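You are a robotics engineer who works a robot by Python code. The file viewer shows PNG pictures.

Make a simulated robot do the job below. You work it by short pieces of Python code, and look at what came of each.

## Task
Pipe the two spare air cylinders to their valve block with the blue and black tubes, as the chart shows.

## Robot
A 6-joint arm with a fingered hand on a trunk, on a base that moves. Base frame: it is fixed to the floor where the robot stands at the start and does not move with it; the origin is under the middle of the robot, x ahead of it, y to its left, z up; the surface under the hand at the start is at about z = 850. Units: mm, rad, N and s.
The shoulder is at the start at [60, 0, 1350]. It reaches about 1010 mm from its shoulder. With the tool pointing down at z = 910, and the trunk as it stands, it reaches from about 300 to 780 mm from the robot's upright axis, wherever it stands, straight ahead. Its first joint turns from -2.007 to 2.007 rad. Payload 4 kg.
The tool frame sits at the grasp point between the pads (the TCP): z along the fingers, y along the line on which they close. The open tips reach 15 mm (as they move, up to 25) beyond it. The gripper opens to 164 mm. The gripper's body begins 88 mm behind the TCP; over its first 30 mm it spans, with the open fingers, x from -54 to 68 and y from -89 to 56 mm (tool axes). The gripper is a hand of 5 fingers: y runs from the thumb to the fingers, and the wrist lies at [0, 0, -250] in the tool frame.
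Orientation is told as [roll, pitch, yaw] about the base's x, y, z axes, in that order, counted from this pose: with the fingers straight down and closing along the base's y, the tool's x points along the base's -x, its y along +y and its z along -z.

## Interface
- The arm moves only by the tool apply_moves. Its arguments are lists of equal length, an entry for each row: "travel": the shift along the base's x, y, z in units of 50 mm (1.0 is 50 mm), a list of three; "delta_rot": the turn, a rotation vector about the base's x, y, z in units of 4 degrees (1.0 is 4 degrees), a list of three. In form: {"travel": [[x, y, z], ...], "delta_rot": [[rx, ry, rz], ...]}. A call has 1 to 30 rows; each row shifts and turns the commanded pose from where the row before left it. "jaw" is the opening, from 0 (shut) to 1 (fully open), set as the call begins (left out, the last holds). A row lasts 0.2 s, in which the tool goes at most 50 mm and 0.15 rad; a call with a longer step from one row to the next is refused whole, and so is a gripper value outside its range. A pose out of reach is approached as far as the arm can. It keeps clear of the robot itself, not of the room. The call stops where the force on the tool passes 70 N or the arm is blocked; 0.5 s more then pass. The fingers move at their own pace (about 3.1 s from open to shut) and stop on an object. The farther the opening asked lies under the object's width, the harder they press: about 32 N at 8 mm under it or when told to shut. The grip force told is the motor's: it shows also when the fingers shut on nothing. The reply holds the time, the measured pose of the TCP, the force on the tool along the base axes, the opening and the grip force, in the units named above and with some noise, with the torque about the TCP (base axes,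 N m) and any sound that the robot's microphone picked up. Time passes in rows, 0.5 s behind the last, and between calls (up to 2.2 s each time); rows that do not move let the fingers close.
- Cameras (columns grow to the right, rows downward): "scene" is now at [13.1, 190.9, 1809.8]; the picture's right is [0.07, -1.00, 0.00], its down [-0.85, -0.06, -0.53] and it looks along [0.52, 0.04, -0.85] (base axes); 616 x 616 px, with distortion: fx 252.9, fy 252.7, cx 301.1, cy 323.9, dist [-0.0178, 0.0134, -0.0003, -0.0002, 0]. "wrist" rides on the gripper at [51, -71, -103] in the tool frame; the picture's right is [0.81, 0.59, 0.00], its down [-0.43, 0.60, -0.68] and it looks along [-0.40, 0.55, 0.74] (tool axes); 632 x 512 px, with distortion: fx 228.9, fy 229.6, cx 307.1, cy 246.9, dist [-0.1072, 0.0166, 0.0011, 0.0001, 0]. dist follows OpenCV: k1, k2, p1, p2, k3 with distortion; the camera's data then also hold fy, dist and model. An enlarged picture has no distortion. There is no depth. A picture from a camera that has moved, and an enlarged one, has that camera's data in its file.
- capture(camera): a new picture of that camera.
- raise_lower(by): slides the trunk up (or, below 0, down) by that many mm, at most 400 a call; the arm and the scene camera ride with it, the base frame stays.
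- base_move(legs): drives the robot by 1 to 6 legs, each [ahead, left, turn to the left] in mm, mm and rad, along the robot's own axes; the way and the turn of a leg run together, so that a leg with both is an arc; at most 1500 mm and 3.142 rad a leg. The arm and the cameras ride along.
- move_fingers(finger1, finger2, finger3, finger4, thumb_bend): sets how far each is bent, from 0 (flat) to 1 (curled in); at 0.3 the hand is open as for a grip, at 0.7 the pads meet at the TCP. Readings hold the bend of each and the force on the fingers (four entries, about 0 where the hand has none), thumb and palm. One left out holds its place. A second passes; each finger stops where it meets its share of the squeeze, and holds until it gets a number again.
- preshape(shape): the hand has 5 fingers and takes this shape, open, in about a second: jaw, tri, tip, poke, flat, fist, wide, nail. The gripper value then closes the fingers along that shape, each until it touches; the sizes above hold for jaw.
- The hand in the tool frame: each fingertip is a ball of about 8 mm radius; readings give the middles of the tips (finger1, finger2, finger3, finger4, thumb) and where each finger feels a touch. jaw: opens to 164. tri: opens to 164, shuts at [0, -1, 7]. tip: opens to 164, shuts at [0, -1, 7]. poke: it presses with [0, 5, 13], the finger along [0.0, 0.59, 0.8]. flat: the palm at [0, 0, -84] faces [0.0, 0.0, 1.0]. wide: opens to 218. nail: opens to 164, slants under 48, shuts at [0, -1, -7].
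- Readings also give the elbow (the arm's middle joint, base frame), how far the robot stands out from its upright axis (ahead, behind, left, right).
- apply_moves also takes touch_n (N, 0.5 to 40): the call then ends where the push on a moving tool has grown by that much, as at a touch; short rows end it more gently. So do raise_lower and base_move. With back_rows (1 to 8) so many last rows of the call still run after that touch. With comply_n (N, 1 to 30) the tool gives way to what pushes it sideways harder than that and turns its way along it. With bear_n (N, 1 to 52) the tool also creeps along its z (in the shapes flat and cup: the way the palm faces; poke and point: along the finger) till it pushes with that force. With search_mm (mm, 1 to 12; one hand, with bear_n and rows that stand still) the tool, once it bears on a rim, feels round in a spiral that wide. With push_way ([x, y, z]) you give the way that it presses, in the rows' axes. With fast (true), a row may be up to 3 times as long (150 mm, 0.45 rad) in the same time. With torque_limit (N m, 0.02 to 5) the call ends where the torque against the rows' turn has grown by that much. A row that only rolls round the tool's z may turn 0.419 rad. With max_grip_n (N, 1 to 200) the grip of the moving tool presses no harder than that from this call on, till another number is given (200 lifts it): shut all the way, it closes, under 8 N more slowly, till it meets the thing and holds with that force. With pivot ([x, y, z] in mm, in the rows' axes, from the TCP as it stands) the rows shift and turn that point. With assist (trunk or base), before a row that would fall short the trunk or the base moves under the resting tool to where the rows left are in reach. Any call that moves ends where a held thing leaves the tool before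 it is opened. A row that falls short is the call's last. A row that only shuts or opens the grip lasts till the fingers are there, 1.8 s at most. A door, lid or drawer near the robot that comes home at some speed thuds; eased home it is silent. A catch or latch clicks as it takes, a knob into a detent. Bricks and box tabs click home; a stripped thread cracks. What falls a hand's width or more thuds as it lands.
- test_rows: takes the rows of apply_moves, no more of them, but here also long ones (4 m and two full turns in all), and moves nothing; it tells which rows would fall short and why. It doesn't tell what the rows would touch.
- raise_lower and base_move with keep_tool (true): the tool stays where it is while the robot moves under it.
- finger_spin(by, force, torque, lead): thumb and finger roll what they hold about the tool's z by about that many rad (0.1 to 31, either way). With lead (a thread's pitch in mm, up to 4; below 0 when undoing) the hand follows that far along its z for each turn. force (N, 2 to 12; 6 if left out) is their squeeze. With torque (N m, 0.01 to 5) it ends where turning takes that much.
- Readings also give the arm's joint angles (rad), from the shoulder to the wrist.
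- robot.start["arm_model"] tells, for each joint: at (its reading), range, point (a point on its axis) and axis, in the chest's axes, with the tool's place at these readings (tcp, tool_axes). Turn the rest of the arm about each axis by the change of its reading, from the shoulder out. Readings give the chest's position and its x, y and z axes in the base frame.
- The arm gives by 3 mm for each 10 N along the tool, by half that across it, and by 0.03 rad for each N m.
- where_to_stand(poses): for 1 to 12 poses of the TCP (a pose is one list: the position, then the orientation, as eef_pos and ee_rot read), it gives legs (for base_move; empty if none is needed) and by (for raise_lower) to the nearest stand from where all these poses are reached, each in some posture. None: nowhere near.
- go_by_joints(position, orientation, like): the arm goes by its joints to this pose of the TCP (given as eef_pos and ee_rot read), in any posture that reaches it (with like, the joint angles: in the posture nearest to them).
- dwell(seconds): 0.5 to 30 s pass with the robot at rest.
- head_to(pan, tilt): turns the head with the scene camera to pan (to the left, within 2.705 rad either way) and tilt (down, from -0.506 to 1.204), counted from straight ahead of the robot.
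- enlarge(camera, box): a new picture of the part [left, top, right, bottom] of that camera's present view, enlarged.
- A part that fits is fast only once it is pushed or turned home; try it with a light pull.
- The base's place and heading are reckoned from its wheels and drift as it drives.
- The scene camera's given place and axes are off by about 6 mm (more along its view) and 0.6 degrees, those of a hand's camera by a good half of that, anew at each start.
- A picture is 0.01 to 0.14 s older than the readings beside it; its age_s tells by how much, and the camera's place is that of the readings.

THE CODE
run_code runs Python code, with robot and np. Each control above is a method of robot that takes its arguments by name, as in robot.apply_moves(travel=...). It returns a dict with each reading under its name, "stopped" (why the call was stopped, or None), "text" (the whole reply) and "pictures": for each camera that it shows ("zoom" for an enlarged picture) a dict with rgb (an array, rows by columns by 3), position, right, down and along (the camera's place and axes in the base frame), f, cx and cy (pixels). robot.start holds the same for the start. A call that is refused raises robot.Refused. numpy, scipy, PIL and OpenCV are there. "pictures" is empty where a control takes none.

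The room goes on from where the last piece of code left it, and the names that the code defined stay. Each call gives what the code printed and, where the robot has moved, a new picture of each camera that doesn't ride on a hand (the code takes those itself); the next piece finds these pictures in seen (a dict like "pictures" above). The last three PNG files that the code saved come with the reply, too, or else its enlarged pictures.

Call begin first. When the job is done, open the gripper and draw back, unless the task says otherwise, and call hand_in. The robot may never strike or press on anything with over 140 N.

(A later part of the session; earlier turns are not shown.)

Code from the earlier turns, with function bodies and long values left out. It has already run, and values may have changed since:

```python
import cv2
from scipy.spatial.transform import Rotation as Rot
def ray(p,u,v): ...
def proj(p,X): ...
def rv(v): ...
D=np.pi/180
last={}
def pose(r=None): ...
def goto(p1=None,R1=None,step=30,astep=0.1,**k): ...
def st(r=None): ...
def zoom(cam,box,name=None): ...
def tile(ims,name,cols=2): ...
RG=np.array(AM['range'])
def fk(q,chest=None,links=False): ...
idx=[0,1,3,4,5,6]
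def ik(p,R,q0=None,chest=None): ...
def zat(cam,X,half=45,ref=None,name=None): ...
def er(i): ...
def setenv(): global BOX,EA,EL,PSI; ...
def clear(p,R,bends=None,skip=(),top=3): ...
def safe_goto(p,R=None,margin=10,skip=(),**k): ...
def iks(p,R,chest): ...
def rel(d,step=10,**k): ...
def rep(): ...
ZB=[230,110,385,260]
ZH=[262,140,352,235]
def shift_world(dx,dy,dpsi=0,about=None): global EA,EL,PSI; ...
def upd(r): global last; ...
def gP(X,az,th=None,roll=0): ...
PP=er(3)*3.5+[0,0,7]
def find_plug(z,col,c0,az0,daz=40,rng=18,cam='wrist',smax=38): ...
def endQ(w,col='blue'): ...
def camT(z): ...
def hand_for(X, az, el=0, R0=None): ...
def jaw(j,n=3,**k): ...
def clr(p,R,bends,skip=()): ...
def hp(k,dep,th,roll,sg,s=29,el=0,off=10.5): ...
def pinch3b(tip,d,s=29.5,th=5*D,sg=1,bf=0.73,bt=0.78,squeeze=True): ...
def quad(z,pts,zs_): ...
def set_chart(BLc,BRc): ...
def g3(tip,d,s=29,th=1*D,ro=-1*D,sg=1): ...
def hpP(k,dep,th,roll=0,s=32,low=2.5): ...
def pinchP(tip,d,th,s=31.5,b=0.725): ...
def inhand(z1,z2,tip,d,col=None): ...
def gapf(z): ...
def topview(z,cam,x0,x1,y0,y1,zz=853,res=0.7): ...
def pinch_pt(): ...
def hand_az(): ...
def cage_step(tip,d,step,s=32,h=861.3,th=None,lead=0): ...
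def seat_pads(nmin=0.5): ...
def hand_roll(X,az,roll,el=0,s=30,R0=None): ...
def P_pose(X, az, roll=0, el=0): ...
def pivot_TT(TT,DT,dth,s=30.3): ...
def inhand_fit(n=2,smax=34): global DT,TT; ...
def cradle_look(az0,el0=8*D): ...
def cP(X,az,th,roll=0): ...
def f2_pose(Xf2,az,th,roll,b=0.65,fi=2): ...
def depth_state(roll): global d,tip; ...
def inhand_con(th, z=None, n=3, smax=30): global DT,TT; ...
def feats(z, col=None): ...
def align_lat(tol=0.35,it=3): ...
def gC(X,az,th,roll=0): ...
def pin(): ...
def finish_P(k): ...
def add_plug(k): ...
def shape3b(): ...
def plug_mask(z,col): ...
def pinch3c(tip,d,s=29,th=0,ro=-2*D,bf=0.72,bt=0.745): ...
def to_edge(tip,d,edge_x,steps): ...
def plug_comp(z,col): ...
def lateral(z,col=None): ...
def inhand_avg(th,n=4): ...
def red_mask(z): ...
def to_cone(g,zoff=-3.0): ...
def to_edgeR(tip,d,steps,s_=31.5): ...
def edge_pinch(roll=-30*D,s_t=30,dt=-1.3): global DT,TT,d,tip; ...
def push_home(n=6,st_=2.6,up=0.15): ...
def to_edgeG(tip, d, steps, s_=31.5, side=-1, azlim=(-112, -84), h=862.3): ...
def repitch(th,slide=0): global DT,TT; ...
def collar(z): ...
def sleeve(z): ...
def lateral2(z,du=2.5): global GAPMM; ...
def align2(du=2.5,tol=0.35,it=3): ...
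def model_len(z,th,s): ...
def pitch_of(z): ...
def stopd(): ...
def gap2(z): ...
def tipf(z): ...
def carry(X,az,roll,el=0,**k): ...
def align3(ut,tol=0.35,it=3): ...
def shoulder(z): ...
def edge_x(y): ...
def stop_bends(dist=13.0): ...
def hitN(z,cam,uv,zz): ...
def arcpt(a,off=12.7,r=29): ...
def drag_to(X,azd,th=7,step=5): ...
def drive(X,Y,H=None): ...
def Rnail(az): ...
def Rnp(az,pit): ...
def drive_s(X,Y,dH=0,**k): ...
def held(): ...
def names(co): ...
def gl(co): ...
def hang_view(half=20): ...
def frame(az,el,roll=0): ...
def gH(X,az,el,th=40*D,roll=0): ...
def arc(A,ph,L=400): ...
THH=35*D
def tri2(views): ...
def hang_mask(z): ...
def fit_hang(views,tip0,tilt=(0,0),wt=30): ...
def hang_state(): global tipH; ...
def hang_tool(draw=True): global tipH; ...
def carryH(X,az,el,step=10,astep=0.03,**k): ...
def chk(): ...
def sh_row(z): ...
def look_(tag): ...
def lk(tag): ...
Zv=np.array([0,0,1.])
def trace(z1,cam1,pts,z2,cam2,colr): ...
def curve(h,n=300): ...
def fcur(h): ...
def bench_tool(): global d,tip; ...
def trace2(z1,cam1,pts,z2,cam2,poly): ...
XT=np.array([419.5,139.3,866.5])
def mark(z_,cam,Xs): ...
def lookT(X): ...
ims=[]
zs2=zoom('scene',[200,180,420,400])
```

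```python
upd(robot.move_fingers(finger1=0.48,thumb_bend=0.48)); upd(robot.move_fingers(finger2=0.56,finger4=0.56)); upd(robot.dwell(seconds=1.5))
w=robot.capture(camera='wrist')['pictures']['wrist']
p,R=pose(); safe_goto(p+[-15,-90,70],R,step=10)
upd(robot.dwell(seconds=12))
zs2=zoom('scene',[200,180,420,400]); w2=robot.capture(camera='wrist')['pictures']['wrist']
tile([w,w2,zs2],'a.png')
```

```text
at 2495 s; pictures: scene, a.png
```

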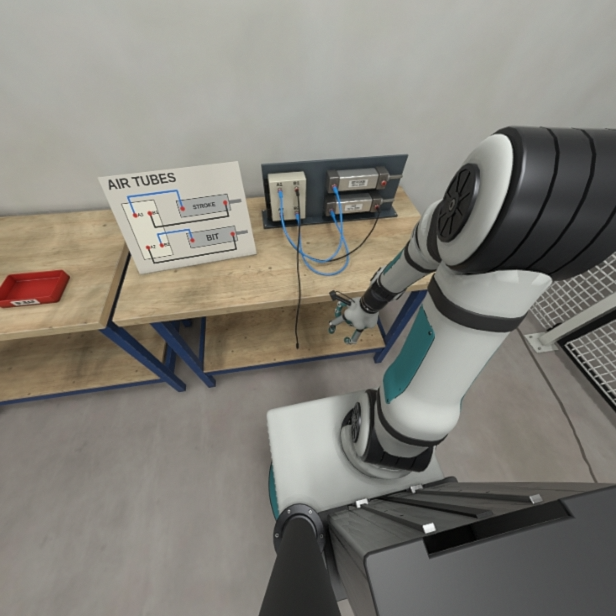

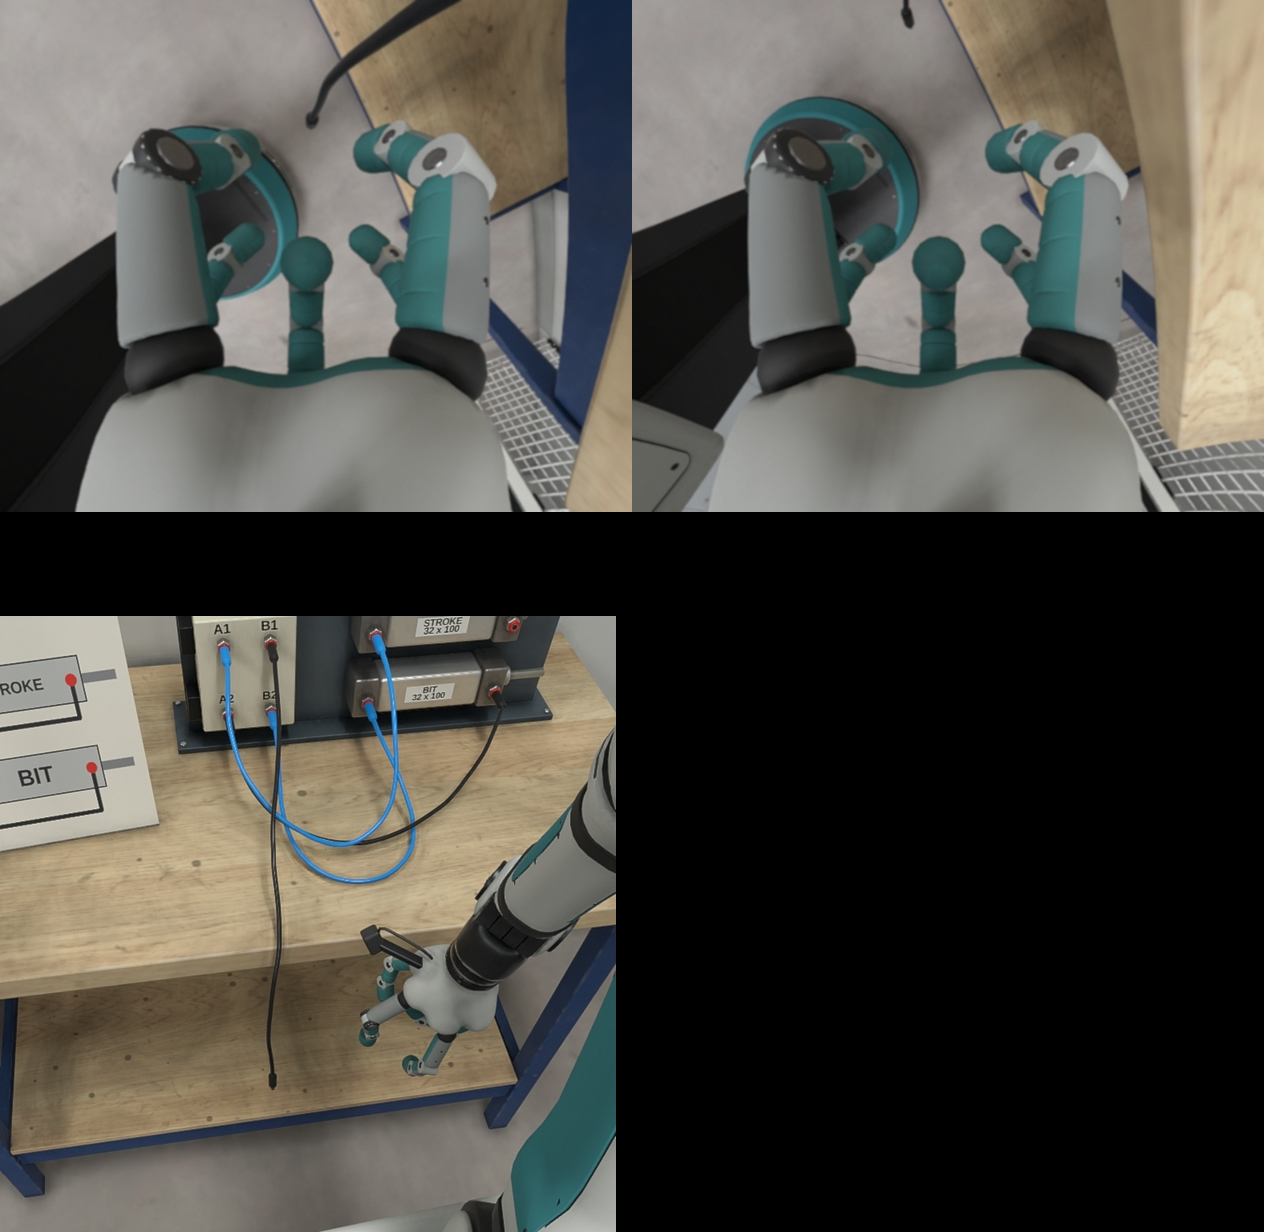

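```python
zw=zoom('wrist',[240,0,320,65]); 
zs3=zat('scene',hitN(zs2,'scene',np.array([273,1080-616.]),640),half=18)
tile([zw,zs3],'a.png')
Xs=tri2([(zs2,'scene',(273,1080-616))]+[(zw,'wrist',proj(zw,np.array(w2['position'])+200*ray(w2,907-632,17)[1]))]); print(Xs)
XH=Xs+[0,0,7]
def path2(A):
    out=[]; a_=np.array([np.cos(A),np.sin(A),0])
    out.append(gH(XH+a_*70,A,-90*D,THH))
    for ph in (0,30,60,90): out.append(gH(XH+190*np.sin(ph*D)*a_+[0,0,250*(1-np.cos(ph*D))],A,(-90+ph)*D,THH))
    return out
res=[]
for A in (-100,-115):
  for bx in (-220,-300):
    for by in (-150,0,150,300):
      for cz in (950,1060,1160):
        chs=(np.array([bx,by,cz],float),np.eye(3)); PS=path2(A*D)
        for s0 in iks(*PS[-1],chs):
            q=np.zeros(7); q[idx]=s0; m=9; Q=[]
            for p,R in PS[::-1]:
                q,e=ik(p,R,q,chs); Q.append(q)
                m=min(m,np.min(np.minimum(q-RG[:,0],RG[:,1]-q)[idx]),q[3]-0.5,abs(q[5])+0.1) if e<0.5 else -1
                if m<0: break
            if m>0.1: res.append((round(float(m),2),A,bx,by,cz,np.round(Q[0],2).tolist(),np.round(Q[-2],2).tolist()))
for r_0 in sorted(res,key=lambda r:-r[0])[:22]: print(r_0)
```

```text
[249.5 289.4 633. ]
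(0.37, -100, -220, 0, 1160, [-0.55, 0.6, 0.0, 2.01, -0.52, 1.04, -1.09], [-0.21, 1.38, 0.0, 1.79, -1.17, -0.97, -0.66])
(0.31, -115, -220, 0, 1160, [-0.57, 0.59, 0.0, 2.03, -0.36, 1.09, -0.94], [-0.29, 1.38, 0.0, 1.91, -0.78, -1.06, -0.75])
(0.25, -115, -220, 150, 1160, [-0.25, 0.49, 0.0, 2.22, -0.59, 0.94, -1.04], [0.16, 1.38, 0.0, 1.93, -1.19, -1.01, -0.82])
(0.13, -115, -220, -150, 1160, [-0.79, 0.76, 0.0, 1.69, -0.2, 1.28, -0.85], [-0.66, 1.39, 0.0, 1.73, -0.49, -0.93, -0.61])
(0.11, -115, -220, 300, 1160, [0.13, 0.48, 0.0, 2.25, 2.3, -0.82, 1.96], [0.56, 1.38, 0.0, 1.8, 1.46, 0.96, 2.47])
(0.1, -115, -220, 150, 1160, [-0.25, 0.49, 0.0, 2.22, 2.56, -0.94, 2.1], [0.16, 1.38, 0.0, 1.93, 1.95, 1.01, 2.32])
at 2495 s; pictures: a.png
```

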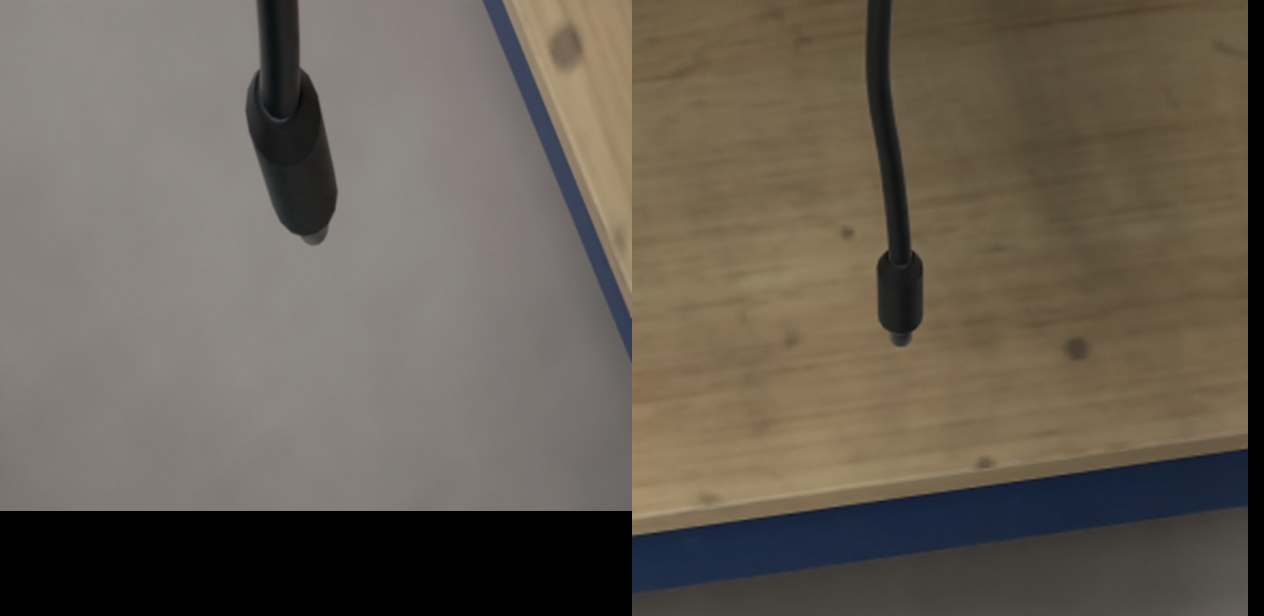

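```python
WP=[(0.0,[0,0,0]),(0.12,[225,205,680]),(0.27,[215,125,770]),(0.40,[225,60,880]),(0.55,[290,0,955]),(0.7,[400,-80,1005]),(0.85,[490,-112,1035]),(1.0,[560,-116,1035])]
def way(A,XH):
    Ra=gH(XH,A,-90*D,THH)[1]; Rb=gH(XH,PSI,0,THH)[1]; w_=Rot.from_matrix(Rb@Ra.T).as_rotvec(); out=[]
    for t_,X in WP:
        R=rv(w_*t_)@Ra; X=XH if t_==0 else np.array(X,float); out.append((X-R@PP,R))
    return out
def dense(PS,n=5):
    out=[PS[0]]
    for (pa,Ra),(pb,Rb) in zip(PS[:-1],PS[1:]):
        w_=Rot.from_matrix(Rb@Ra.T).as_rotvec(); out+=[(pa+(pb-pa)*t_,rv(w_*t_)@Ra) for t_ in np.linspace(0,1,n+1)[1:]]
    return out
DT0=-er(3)*np.cos(THH)+[0,0,np.sin(THH)]
PS=way(-112*D,XH)
for p,R in PS: print(np.round(R@DT0,2).tolist(),'hand',np.round(R[:,2],2).tolist(),clear(p,R,[0.66,0.69,1,0.69,0.66],top=1))
for A in (-100,-112):
  PS=way(A*D,XH); DS=dense(PS[:5],4); a_=np.array([np.cos(A*D),np.sin(A*D),0])
  for bx,by,cz in ((-220,215,1160),(-220,300,1160),(-300,215,1160),(-300,300,1160),(-220,215,1060),(-220,350,1060),(-300,350,1100),(-160,250,1160)):
    chs=(np.array([bx,by,cz],float),np.eye(3)); q,e=ik(*DS[0],[0.2,1.38,0,1.9,1.7,1.0,2.4],chs); Q=[q]; E=[e]
    qh,eh=ik(DS[0][0]+a_*70,DS[0][1],q,chs); m=1e9
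    for p,R in DS[1:]:
        q,e=ik(p,R,q,chs); Q.append(q); E.append(e); L=fk(q,chs,links=True)[2]; c_0,Rb,h_=BOX['table']
        for t_ in np.linspace(0,1,12):
            X=L[3]*(1-t_)+L[5]*t_; m=min(m,np.linalg.norm(np.maximum(np.abs((X-c_0)@Rb)-h_,0)))
    Q=np.array(Q); print(A,bx,by,cz,'err',max(E),eh,'elbow',Q[:,3].max(),'q4',Q[[0,8,-1],4],'q5',Q[:,5].min(),Q[:,5].max(),qh[5],'q6',Q[:,6].min(),Q[:,6].max(),'arm-bench',round(m))
```

```text
[-0.0, 0.0, -1.0] hand [0.31, 0.76, -0.57] [(82.8, 'table', 'body')]
[0.13, -0.17, -0.98] hand [0.25, 0.69, -0.67] [(61.3, 'table', 'body')]
[0.31, -0.33, -0.89] hand [0.22, 0.58, -0.79] [(48.1, 'table', 'f5.0')]
[0.49, -0.42, -0.76] hand [0.22, 0.46, -0.86] [(51.5, 'table', 'f5.1')]
[0.68, -0.45, -0.58] hand [0.26, 0.31, -0.91] [(92.0, 'table', 'f1.2')]
[0.84, -0.39, -0.38] hand [0.34, 0.16, -0.92] [(143.9, 'table', 'f2.2')]
[0.95, -0.26, -0.18] hand [0.45, 0.04, -0.89] [(116.5, 'plugBR', 'f1.2')]
[1.0, -0.07, -0.0] hand [0.57, -0.04, -0.82] [(59.5, 'fitSR', 'f1.2')]
-100 -220 215 1160 err 0.0 0.0 elbow 2.08 q4 [1.4 0.9 0.5] q5 0.77 0.96 0.98 q6 2.33 2.53 arm-bench 88
-100 -220 300 1160 err 0.0 0.0 elbow 1.89 q4 [1.1 0.7 0.5] q5 0.88 1.0 1.05 q6 2.27 2.63 arm-bench 87
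-100 -300 215 1160 err 0.0 0.0 elbow 1.85 q4 [1.3 0.8 0.5] q5 0.84 1.0 1.04 q6 2.46 2.75 arm-bench 86
-100 -300 300 1160 err 0.0 0.0 elbow 1.67 q4 [1.1 0.7 0.4] q5 0.95 1.06 1.12 q6 2.4 2.82 arm-bench 84
-100 -220 215 1060 err 0.0 0.0 elbow 2.13 q4 [1.4 0.8 0.4] q5 0.87 1.04 1.0 q6 2.45 2.59 arm-bench 87
-100 -220 350 1060 err 0.0 0.0 elbow 1.83 q4 [1.  0.6 0.4] q5 1.04 1.21 1.14 q6 2.33 2.73 arm-bench 86
-100 -300 350 1100 err 0.0 0.0 elbow 1.58 q4 [1.  0.6 0.4] q5 1.08 1.2 1.2 q6 2.42 2.88 arm-bench 87
-100 -160 250 1160 err 0.0 0.0 elbow 2.15 q4 [1.3 0.8 0.5] q5 0.76 0.93 0.95 q6 2.2 2.41 arm-bench 87
-112 -220 215 1160 err 0.0 0.0 elbow 2.14 q4 [1.7 1.1 0.6] q5 0.73 0.97 0.95 q6 2.24 2.39 arm-bench 128
-112 -220 300 1160 err 0.0 0.0 elbow 1.95 q4 [1.4 0.9 0.5] q5 0.83 0.96 0.97 q6 2.27 2.51 arm-bench 129
-112 -300 215 1160 err 0.0 0.0 elbow 1.93 q4 [1.6 1.  0.6] q5 0.78 0.95 0.97 q6 2.44 2.62 arm-bench 129
-112 -300 300 1160 err 0.0 0.0 elbow 1.75 q4 [1.4 0.9 0.5] q5 0.88 0.98 1.02 q6 2.41 2.71 arm-bench 127
-112 -220 215 1060 err 0.0 0.0 elbow 2.21 q4 [1.6 0.9 0.5] q5 0.82 1.0 0.95 q6 2.41 2.52 arm-bench 130
-112 -220 350 1060 err 0.0 0.0 elbow 1.92 q4 [1.2 0.7 0.5] q5 0.97 1.17 1.04 q6 2.36 2.65 arm-bench 128
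-112 -300 350 1100 err 0.0 0.0 elbow 1.68 q4 [1.2 0.7 0.5] q5 0.99 1.15 1.07 q6 2.45 2.8 arm-bench 130
-112 -160 250 1160 err 0.0 0.0 elbow 2.2 q4 [1.6 1.  0.6] q5 0.73 0.95 0.91 q6 2.16 2.27 arm-bench 126
at 2495 s; pictures: none, as the robot has not moved
```

```python
AH=-112*D; uH=np.array([np.cos(AH),np.sin(AH),0]); lH=np.array([-np.sin(AH),np.cos(AH),0])
upd(robot.move_fingers(finger1=0.56,thumb_bend=0.56,finger2=0.62,finger4=0.62))
PS=way(AH,XH)
r=safe_goto(*gP([225,70,950],25*D,14*D)); st()
for p,R in (PS[4],(PS[3][0]+[-20,-30,0],PS[3][1]),(PS[2][0]+[-10,-20,0],PS[2][1]),gH(XH+uH*100+[0,0,15],AH,-90*D,THH)):
    if r is None: break
    r=safe_goto(p,R,step=20,astep=0.08); st()
upd(robot.dwell(seconds=0.5)); z=zoom('wrist',ZB); w=robot.capture(camera='wrist')['pictures']['wrist']
tile([w,z],'a.png')
```

```text
pos [226.0, 71.0, 958.3] rot [-0.201, 0.145, 2.621] F [-0.6, 0.6, -0.3] op 28.0 g 0.0 ff [0.0, 0.0, 0.1, 0.0, 0.0, 0.1] q [0.45, -0.038, 0.0, 2.264, 0.279, 0.777, 1.424] 
pos [291.3, -5.5, 961.0] rot [-0.2, -0.377, 1.352] F [0.0, 0.3, 0.2] op 28.0 g 0.0 ff [0.0, 0.1, 0.1, 0.0, 0.0, 0.0] q [0.641, 0.264, 0.0, 1.925, 0.517, 0.988, 2.449] 
pos [203.5, 24.6, 884.1] rot [0.05, -0.527, 1.029] F [0.5, -0.5, 0.8] op 28.0 g 0.0 ff [0.1, 0.0, 0.1, 0.1, 0.1, 0.0] q [0.757, 0.305, 0.0, 2.142, 0.616, 0.981, 2.473] 
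pos [205.2, 97.9, 772.2] rot [0.309, -0.602, 0.701] F [0.5, -0.1, 0.3] op 28.0 g 0.0 ff [0.0, 0.1, 0.0, 0.1, 0.1, 0.0] q [0.679, 0.581, 0.0, 2.203, 0.897, 0.846, 2.445] 
pos [208.7, 189.3, 657.8] rot [0.862, -0.502, 0.003] F [0.4, 1.0, -0.8] op 28.0 g 0.1 ff [0.0, 0.1, 0.0, 0.0, 0.0, 0.0] q [0.616, 1.044, 0.0, 2.108, 1.335, 0.962, 2.505]
at 2509 s; pictures: scene, a.png
```

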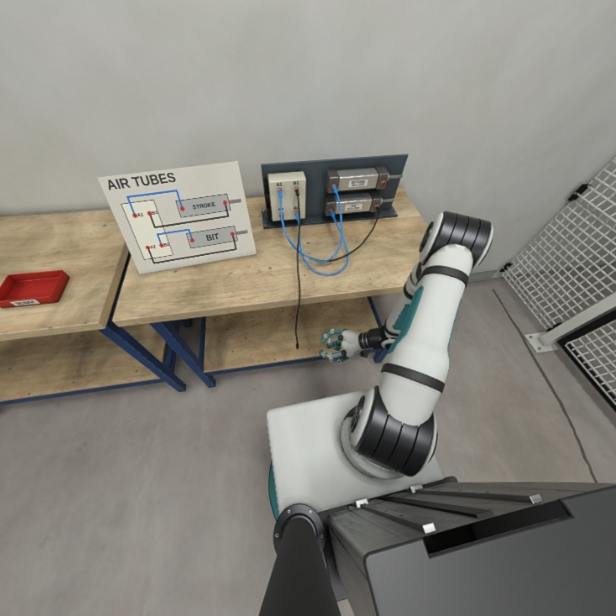

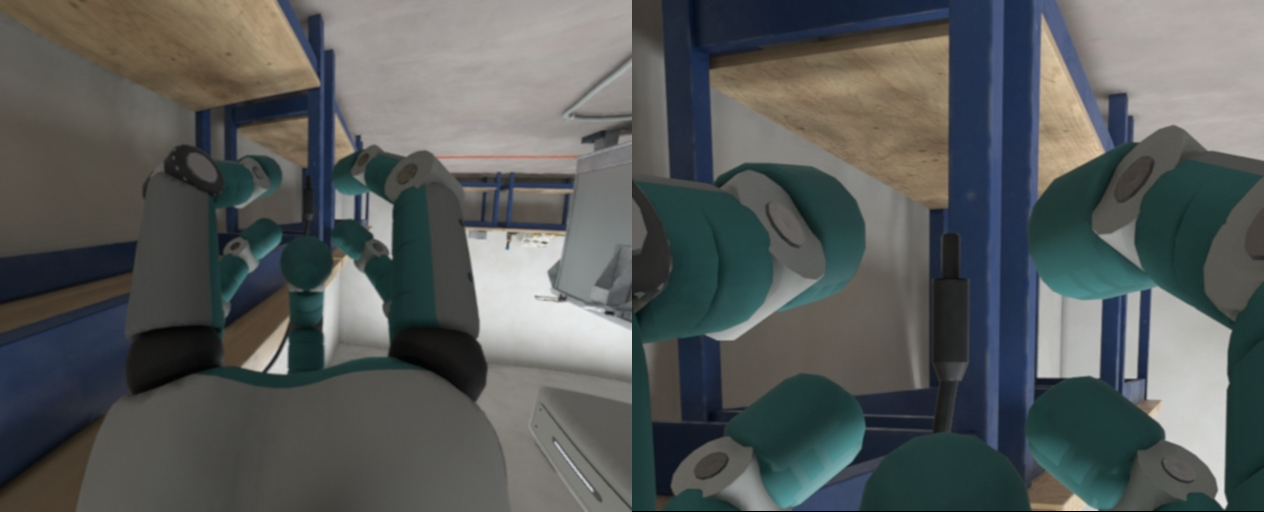

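```python
AH=-122*D; uH=np.array([np.cos(AH),np.sin(AH),0]); lH=np.array([-np.sin(AH),np.cos(AH),0])
zs3=zat('scene',XH,half=18)
t0=tri2([(z,'wrist',(951-632,235)),(zs3,'scene',proj(zs3,np.array([249.5,289.4,606])))]); print(t0)
XH=t0+[0,0,34]
V=[]
for off in (uH*60+[0,0,25],uH*40+[0,0,12]):
    r=safe_goto(*gH(XH+off,AH,-90*D,THH),step=10,astep=0.06); upd(robot.dwell(seconds=0.5)); V.append(zoom('wrist',ZB))
st()
tipH,dH,im_=fit_hang(V,t0,wt=10)
tile(im_+[np.dstack([hang_mask(V[1])*255]*3),zs3],'a.png')
```

```text
[244.5 282.4 608.7]
pos [219.1, 241.5, 655.5] rot [0.854, -0.501, -0.165] F [0.02, -0.12, 0.17] op 28.0 g 0.1 ff [0.0, 0.1, 0.0, 0.1, 0.0, 0.0] q [0.471, 1.04, 0.0, 2.246, 1.747, 0.976, 2.337] 
hang tip [258.88, 305.51, 604.82] tilt [0.4 0.1] res 0.41
at 2513 s; pictures: scene, a.png
```

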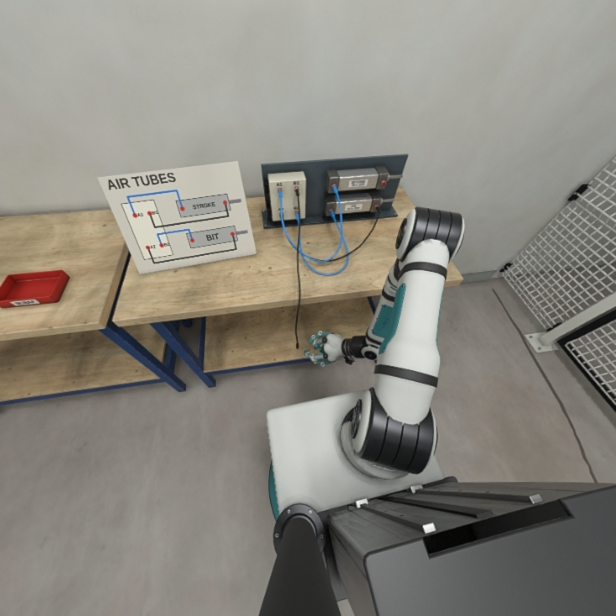

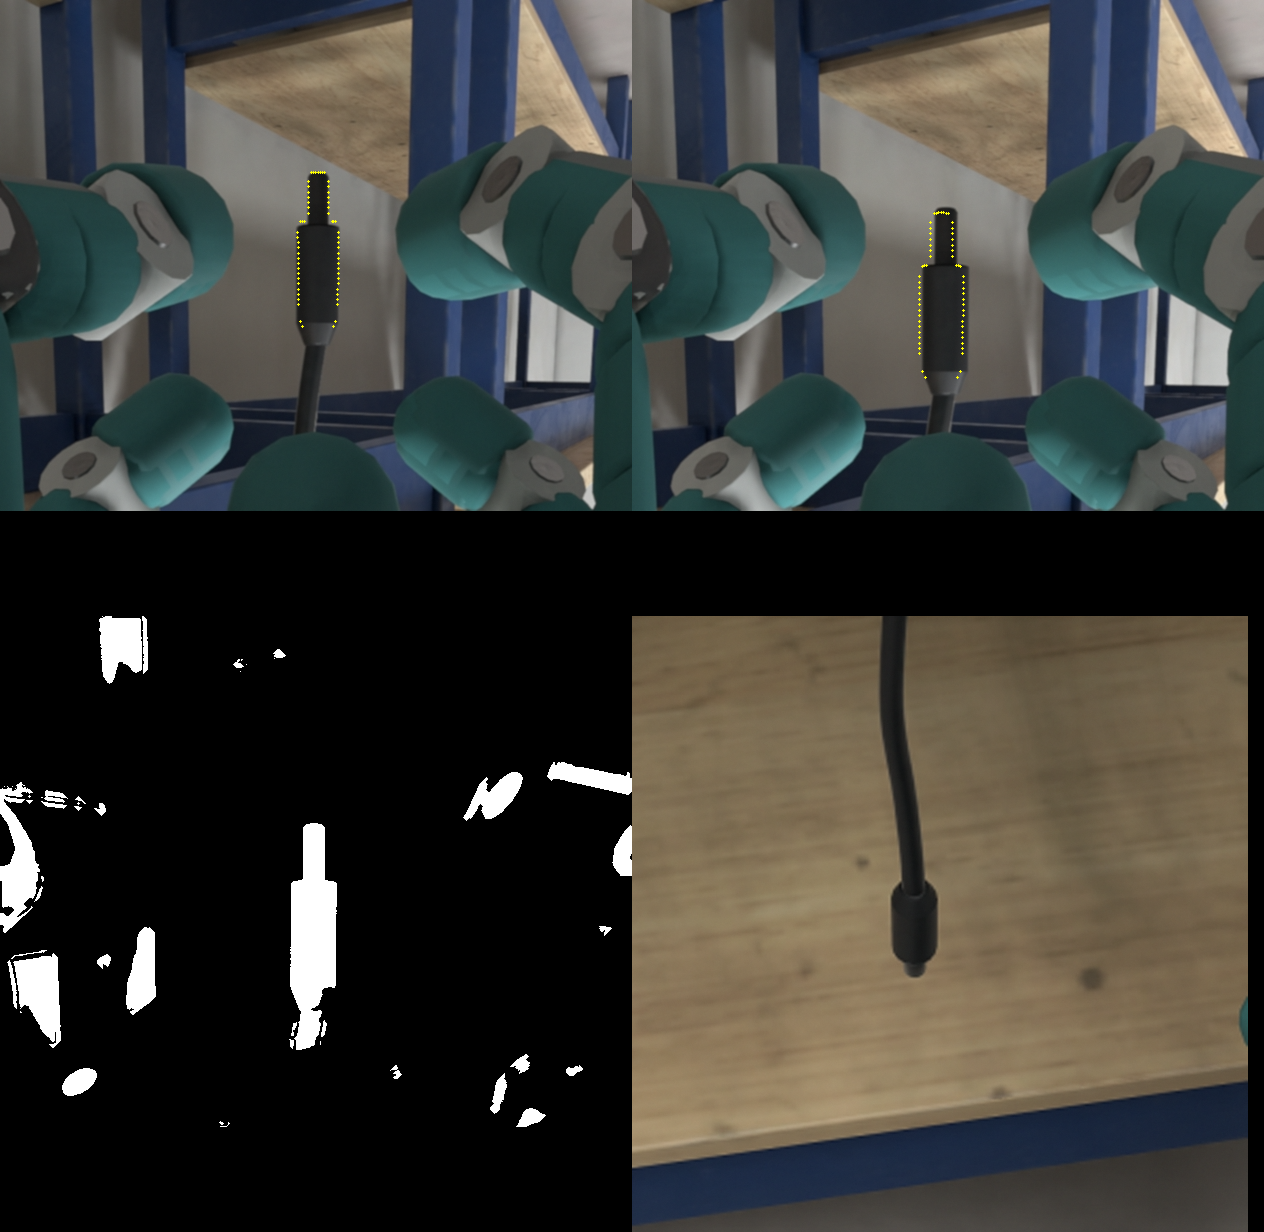

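```python
for z_ in V: t1,d1,_=fit_hang([z_],t0,wt=30)
print('scene+wrist',tri2([(V[1],'wrist',(946-632,208)),(zs3,'scene',(914-632,972-616))]))
tipH=t1; XH=tipH+[0,0,34]
ims=[]
for off in (uH*25+[0,0,12],uH*13+[0,0,6]):
    r=safe_goto(*gH(XH+off,AH,-90*D,THH),step=5,astep=0.06); upd(robot.dwell(seconds=0.5))
    s_,dp,sd_,im=hang_tool(); ims.append(im); XH=tipH+[0,0,34]
tile(ims,'a.png')
```

```text
hang tip [253.48, 297.0, 607.52] tilt [-0.4 -0.1] res 0.09
hang tip [251.19, 296.09, 606.0] tilt [-0.5 -0. ] res 0.09
scene+wrist [247.7 290.3 607. ]
hang tip [250.17, 292.51, 606.25] tilt [-0.3 -0.1] res 0.05
   tool: s 47.6 depth 21.8 side -2.4 pitch 34.5 [ 11.4 -19.6  51.7]
hang tip [250.45, 293.4, 607.2] tilt [-0.4 -0.3] res 0.06
   tool: s 41.4 depth 14.3 side -0.4 pitch 34.9 [ 12.3 -17.6  42.2]
at 2518 s; pictures: scene, a.png
```

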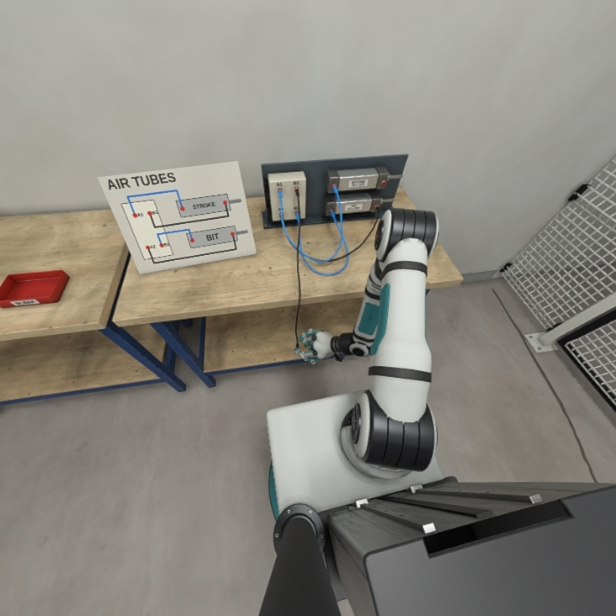

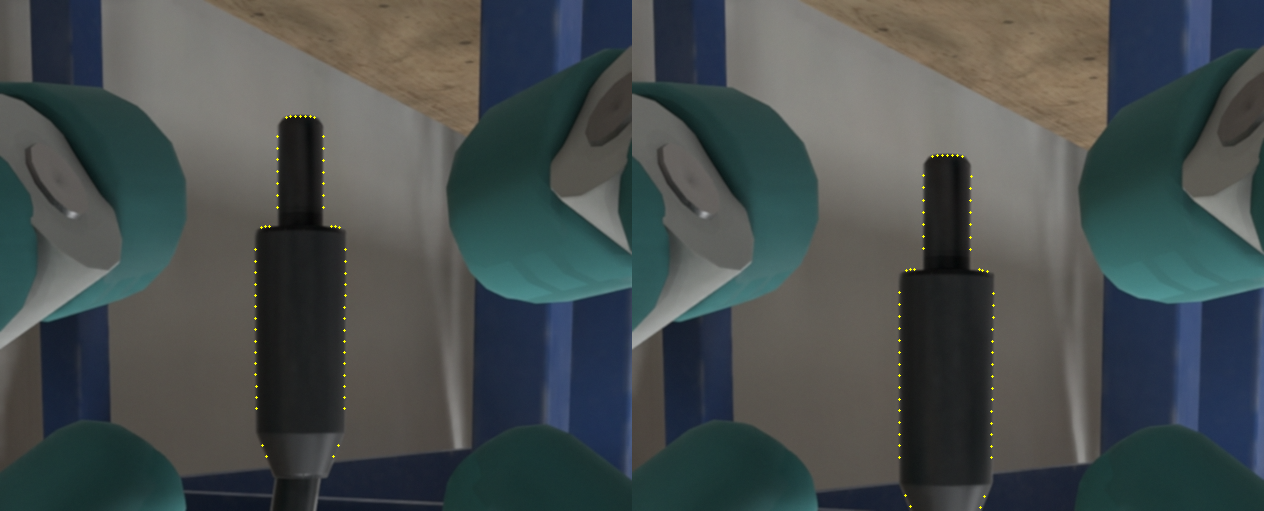

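```python
rel(-uH*(dp-2.2)-lH*sd_-Zv*(s_-33.9),3); upd(robot.move_fingers(finger2=0.645,finger4=0.645)); upd(robot.dwell(seconds=1))
ims=[]
for i in range(5):
    s_,dp,sd_,im=hang_tool()
    if abs(s_-33.9)<0.8 and abs(dp-2.1)<0.4 and abs(sd_)<0.8 or i==4: break
    rel(0.8*(-uH*(dp-2.1)-lH*sd_-Zv*(s_-33.9)),1); upd(robot.dwell(seconds=1))
ims.append(im)
upd(robot.move_fingers(finger2=0.665,finger4=0.665))
upd(robot.move_fingers(finger2=0.755,finger4=0.755)); rep(); z1=zoom('wrist',ZH); print(gapf(z1),gap2(z1),last.get('touch'))
upd(robot.dwell(seconds=2)); z2=zoom('wrist',ZH); print(gapf(z2),gap2(z2),last['finger forces'],last.get('touch'))
tile(ims+[z2],'a.png')
```

```text
hang tip [248.74, 292.11, 608.41] tilt [-0.4  0. ] res 0.10
   tool: s 33.5 depth -0.1 side 1.0 pitch 35.1 [ 14.5 -18.   26. ]
hang tip [249.33, 290.82, 607.93] tilt [-0.3  0.2] res 0.10
   tool: s 33.7 depth 0.4 side 0.1 pitch 35.4 [ 13.7 -18.4  26.6]
hang tip [250.22, 292.29, 607.66] tilt [-0.3 -0.2] res 0.08
   tool: s 34.3 depth 4.0 side -0.1 pitch 34.9 [ 12.6 -17.4  29.7]
hang tip [249.97, 291.93, 608.39] tilt [-0.1 -0.2] res 0.06
   tool: s 34.4 depth 2.3 side 0.1 pitch 35.0 [ 13.3 -18.2  28.4]
 tcp z 640.8 F [0.05, -0.16, 0.21] bend [0.56, 0.7, 1.0, 0.68, 0.56] ff [0.0, 9.1, 0.0, 9.3, 0.1, 0.0] P [238.7 293.  638.8] [258.5 283.1 638.5] d 22.1 [None, array([243.1, 290.5, 639.1]), None, array([253.7, 284.8, 639.1]), None]
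85.9 85.9 [None, [3.1, 3.7, 4.7], None, [-6.9, -3.0, 5.2], None]
86.7 86.7 [0.1, 9.5, 0.0, 9.5, 0.0, 0.0] [None, [3.6, 3.2, 4.8], None, [-5.8, -3.2, 4.8], None]
at 2532 s; pictures: scene, a.png
```

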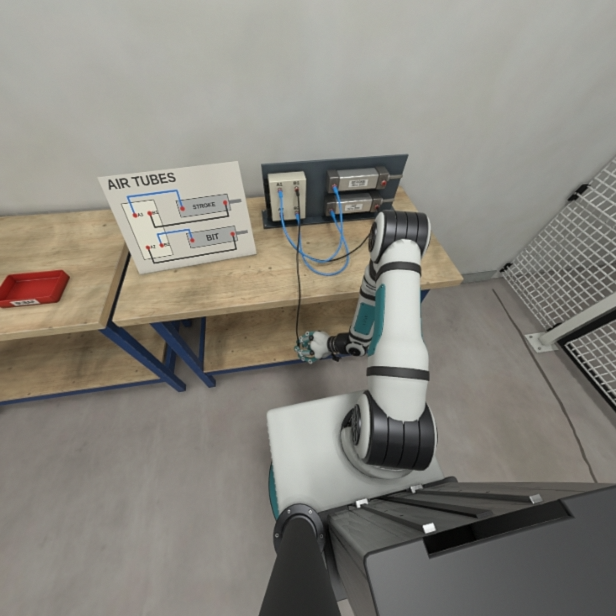

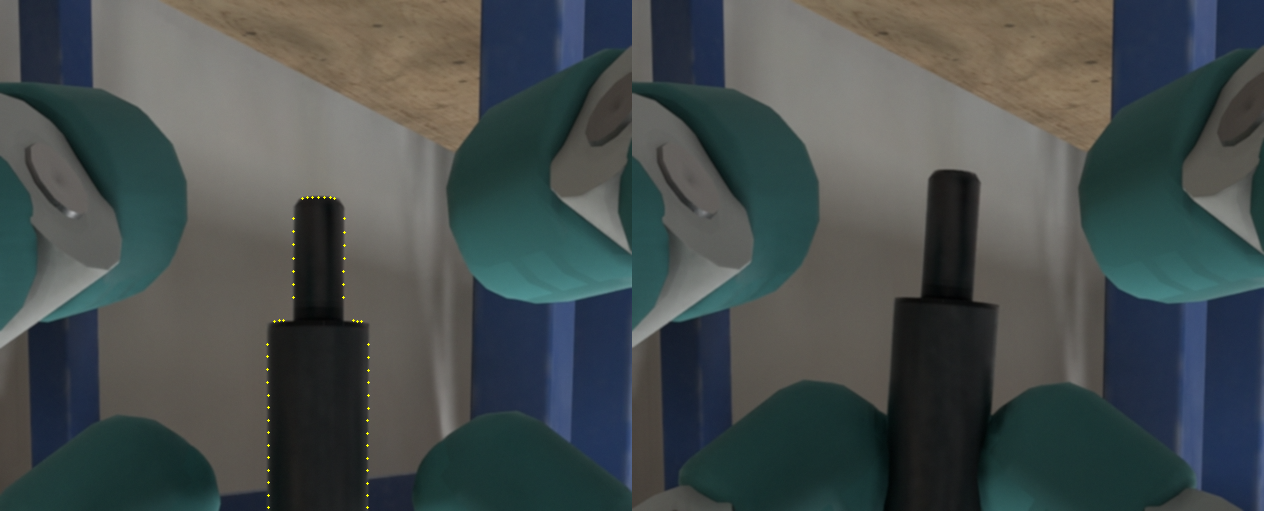

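```python
def regrip(du,ds=0,dl=0):
    upd(robot.move_fingers(finger2=0.68,finger4=0.68)); upd(robot.move_fingers(finger2=0.645,finger4=0.645)); rel(uH*du+Zv*ds+lH*dl,0.5); upd(robot.dwell(seconds=5))
    s_,dp,sd_,im=hang_tool()
    if abs(sd_)>0.9 or abs(s_-34)>1.0:
        rel(-lH*sd_-Zv*(s_-34),0.7); upd(robot.dwell(seconds=1)); s_,dp,sd_,im=hang_tool()
    upd(robot.move_fingers(finger2=0.665,finger4=0.665))
    upd(robot.move_fingers(finger2=0.755,finger4=0.755)); upd(robot.dwell(seconds=1)); z2=zoom('wrist',ZH); print(gapf(z2),gap2(z2),last['finger forces'],last.get('touch'),tipf(z2))
    return [im,z2]
ims=regrip(1.4,-0.3)
tile(ims,'a.png')
```

```text
hang tip [247.13, 291.89, 607.56] tilt [-5.9 -0.1] res 0.09
   tool: s 33.9 depth 3.8 side 0.6 pitch 31.9 [ 15.9 -15.9  27.9]
64.8 64.8 [0.0, 7.1, 0.0, 7.3, 0.0, 0.0] [None, [4.4, 6.0, 8.4], None, [-4.8, -2.8, 7.3], None] [172.  338.4  42.2]
at 2543 s; pictures: scene, a.png
```

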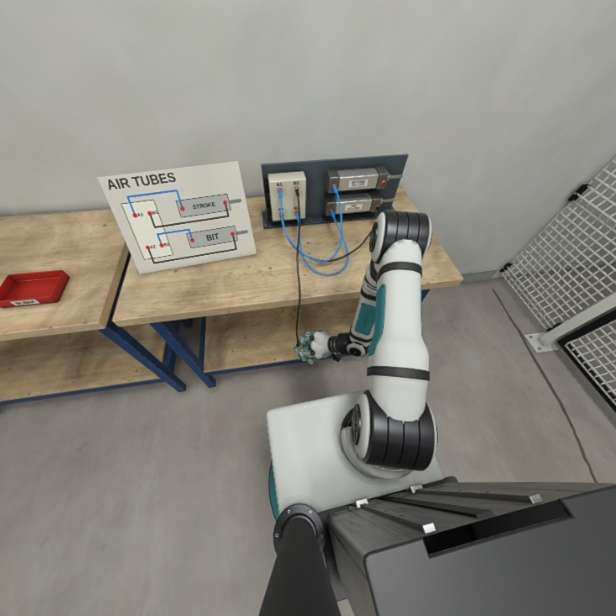

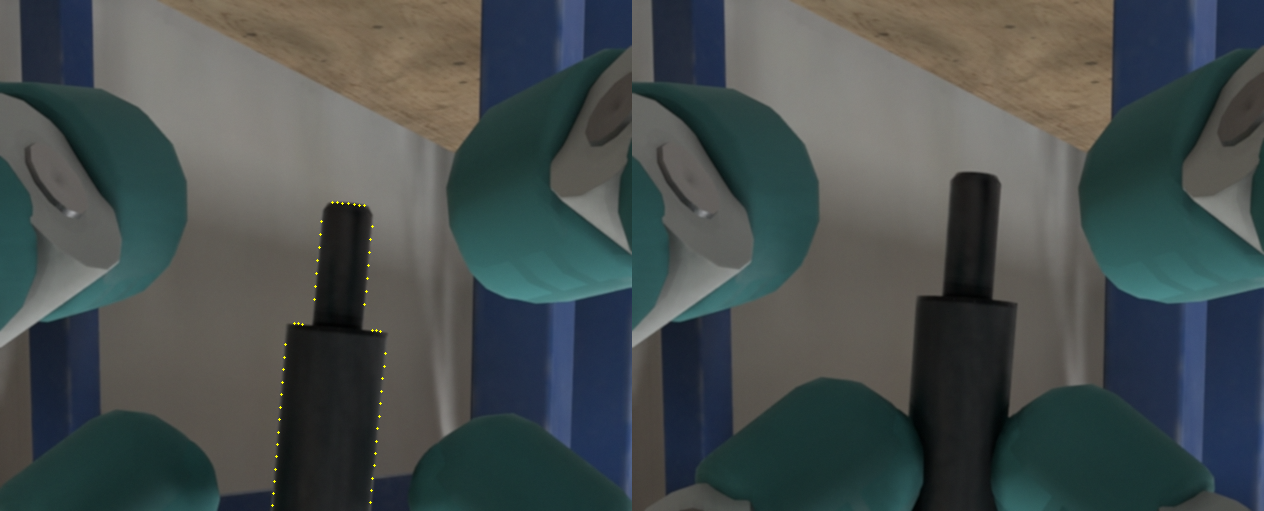

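```python
upd(robot.move_fingers(finger2=0.68,finger4=0.68)); upd(robot.move_fingers(finger2=0.645,finger4=0.645)); rel(-uH*0.6,0.5); upd(robot.dwell(seconds=15))
M=[]
for i in range(4):
    M.append(hang_tool()[:3]); upd(robot.dwell(seconds=0.6))
print(np.mean(M,0),np.std(M,0))
tile([zoom('wrist',ZH)],'a.png',1)
```

```text
hang tip [247.72, 291.28, 607.51] tilt [-5.9 -0.1] res 0.07
   tool: s 33.8 depth 3.6 side -0.2 pitch 31.9 [ 15.3 -16.5  27.7]
hang tip [247.88, 291.56, 607.45] tilt [-5.9 -0.1] res 0.06
   tool: s 33.9 depth 4.0 side -0.2 pitch 31.8 [ 15.3 -16.4  28. ]
hang tip [247.66, 291.19, 607.51] tilt [-5.9 -0.1] res 0.07
   tool: s 33.8 depth 3.5 side -0.2 pitch 31.9 [ 15.4 -16.5  27.7]
hang tip [247.75, 291.34, 607.49] tilt [-5.9 -0.1] res 0.07
   tool: s 33.9 depth 3.7 side -0.2 pitch 31.9 [ 15.3 -16.5  27.8]
[33.9  3.7 -0.2] [0.  0.2 0. ]
at 2564 s; pictures: scene, a.png
```

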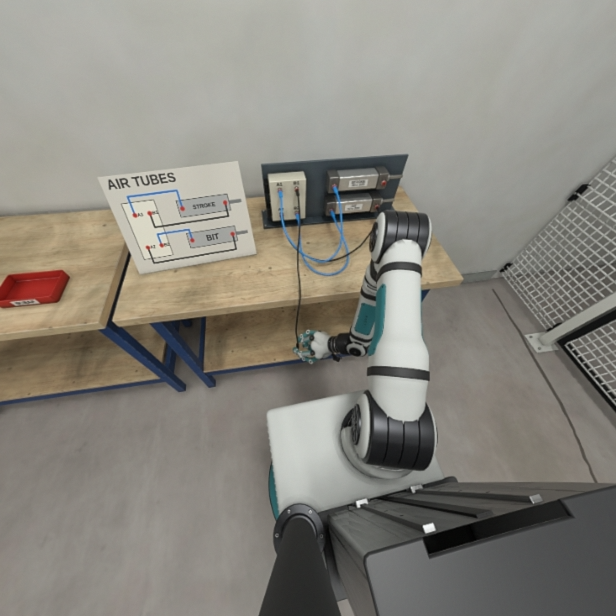

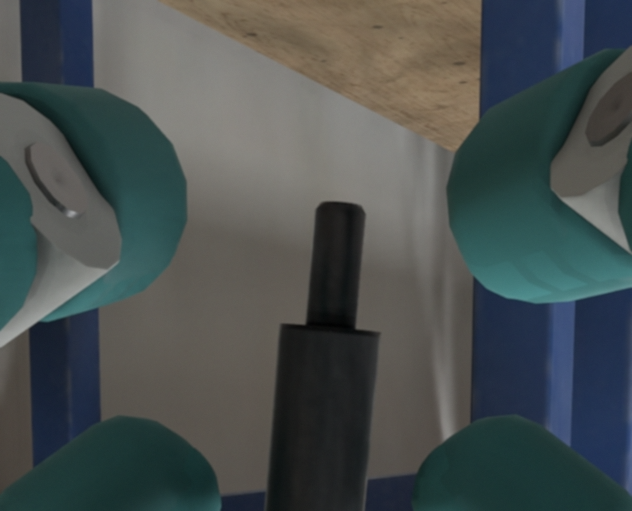

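```python
zs3=zat('scene',tipH+[0,0,50],half=16); zb=zoom('wrist',[245,120,370,290])
tile([zs3,zb],'a.png')
```

```text
at 2564 s; pictures: a.png
```

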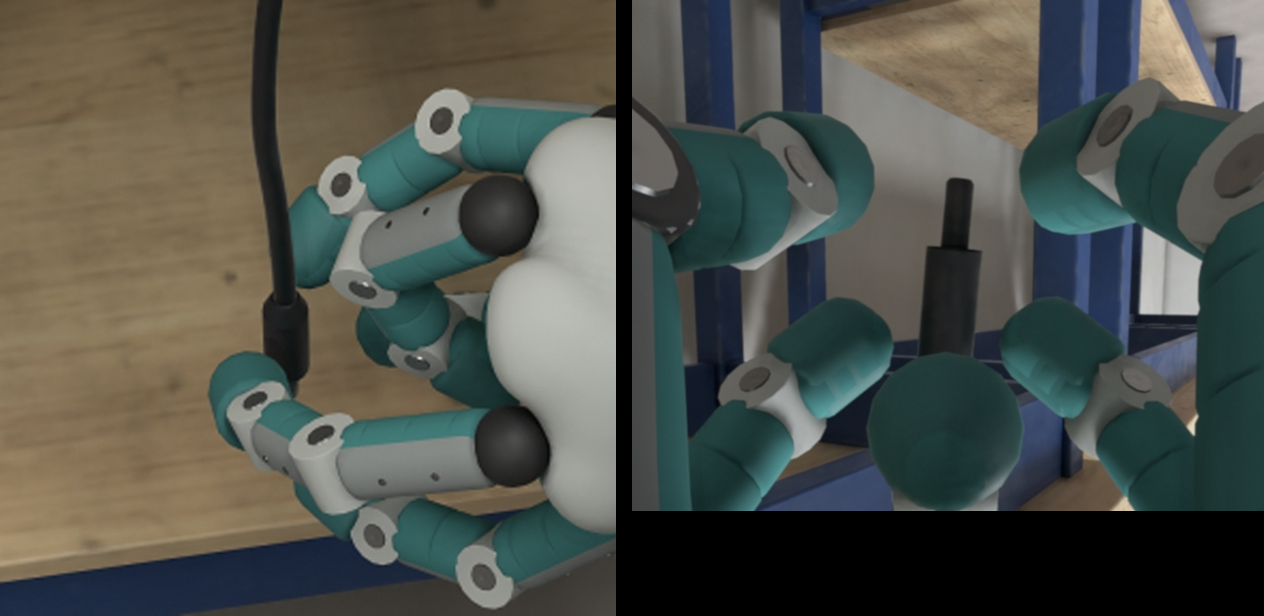

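```python
dH=np.array([-0.103,-0.005,-1.]); dH/=np.linalg.norm(dH); Rt=rv(np.cross([0,0,-1.],dH))
p,R=pose(); Xc=p+R@PP; Rn2=Rt@gH(XH,AH,-90*D,THH)[1]; uH=Rt@np.array([np.cos(AH),np.sin(AH),0]); lH=Rt@np.array([-np.sin(AH),np.cos(AH),0])
goto(Xc-Rn2@PP,Rn2,astep=0.025); upd(robot.dwell(seconds=1))
def hang_avg(n=3):
    M=[]
    for i in range(n): r_1=hang_tool(); M.append(r_1[:3]); upd(robot.dwell(seconds=0.5))
    return (*np.mean(M,0),r_1[3])
for i in range(4):
    s_,dp,sd_,im=hang_avg(2)
    if abs(s_-33.9)<0.8 and abs(dp-2.1)<0.4 and abs(sd_)<0.8 or i==3: break
    rel(0.8*(-uH*(dp-2.1)-lH*sd_+dH*(s_-33.9)),1); upd(robot.dwell(seconds=1))
upd(robot.move_fingers(finger2=0.665,finger4=0.665))
upd(robot.move_fingers(finger2=0.755,finger4=0.755)); upd(robot.dwell(seconds=1)); z2=zoom('wrist',ZH); print(gapf(z2),gap2(z2),last['finger forces'],last.get('touch'),tipf(z2))
tile([im,z2],'a.png')
```

```text
hang tip [247.63, 290.94, 607.37] tilt [-5.9 -0.2] res 0.06
   tool: s 33.9 depth 3.6 side -0.3 pitch 34.8 [ 12.6 -17.4  29.2]
hang tip [247.37, 290.59, 607.46] tilt [-6.1 -0.1] res 0.08
   tool: s 33.9 depth 3.2 side -0.3 pitch 34.8 [ 12.8 -17.5  28.8]
hang tip [246.33, 293.22, 606.83] tilt [-5.9 -0.3] res 0.06
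   tool: s 34.3 depth 2.4 side -0.1 pitch 34.7 [ 13.3 -18.1  28.3]
hang tip [245.82, 292.45, 607.02] tilt [-5.9 -0. ] res 0.06
   tool: s 34.2 depth 1.3 side -0.2 pitch 35.0 [ 13.6 -18.5  27.5]
84.9 84.9 [0.1, 8.1, 0.0, 8.2, 0.0, 0.1] [None, [2.3, 2.6, 4.6], None, [-7.2, -3.3, 5.1], None] [168.  292.1  51.2]
at 2572 s; pictures: scene, a.png
```

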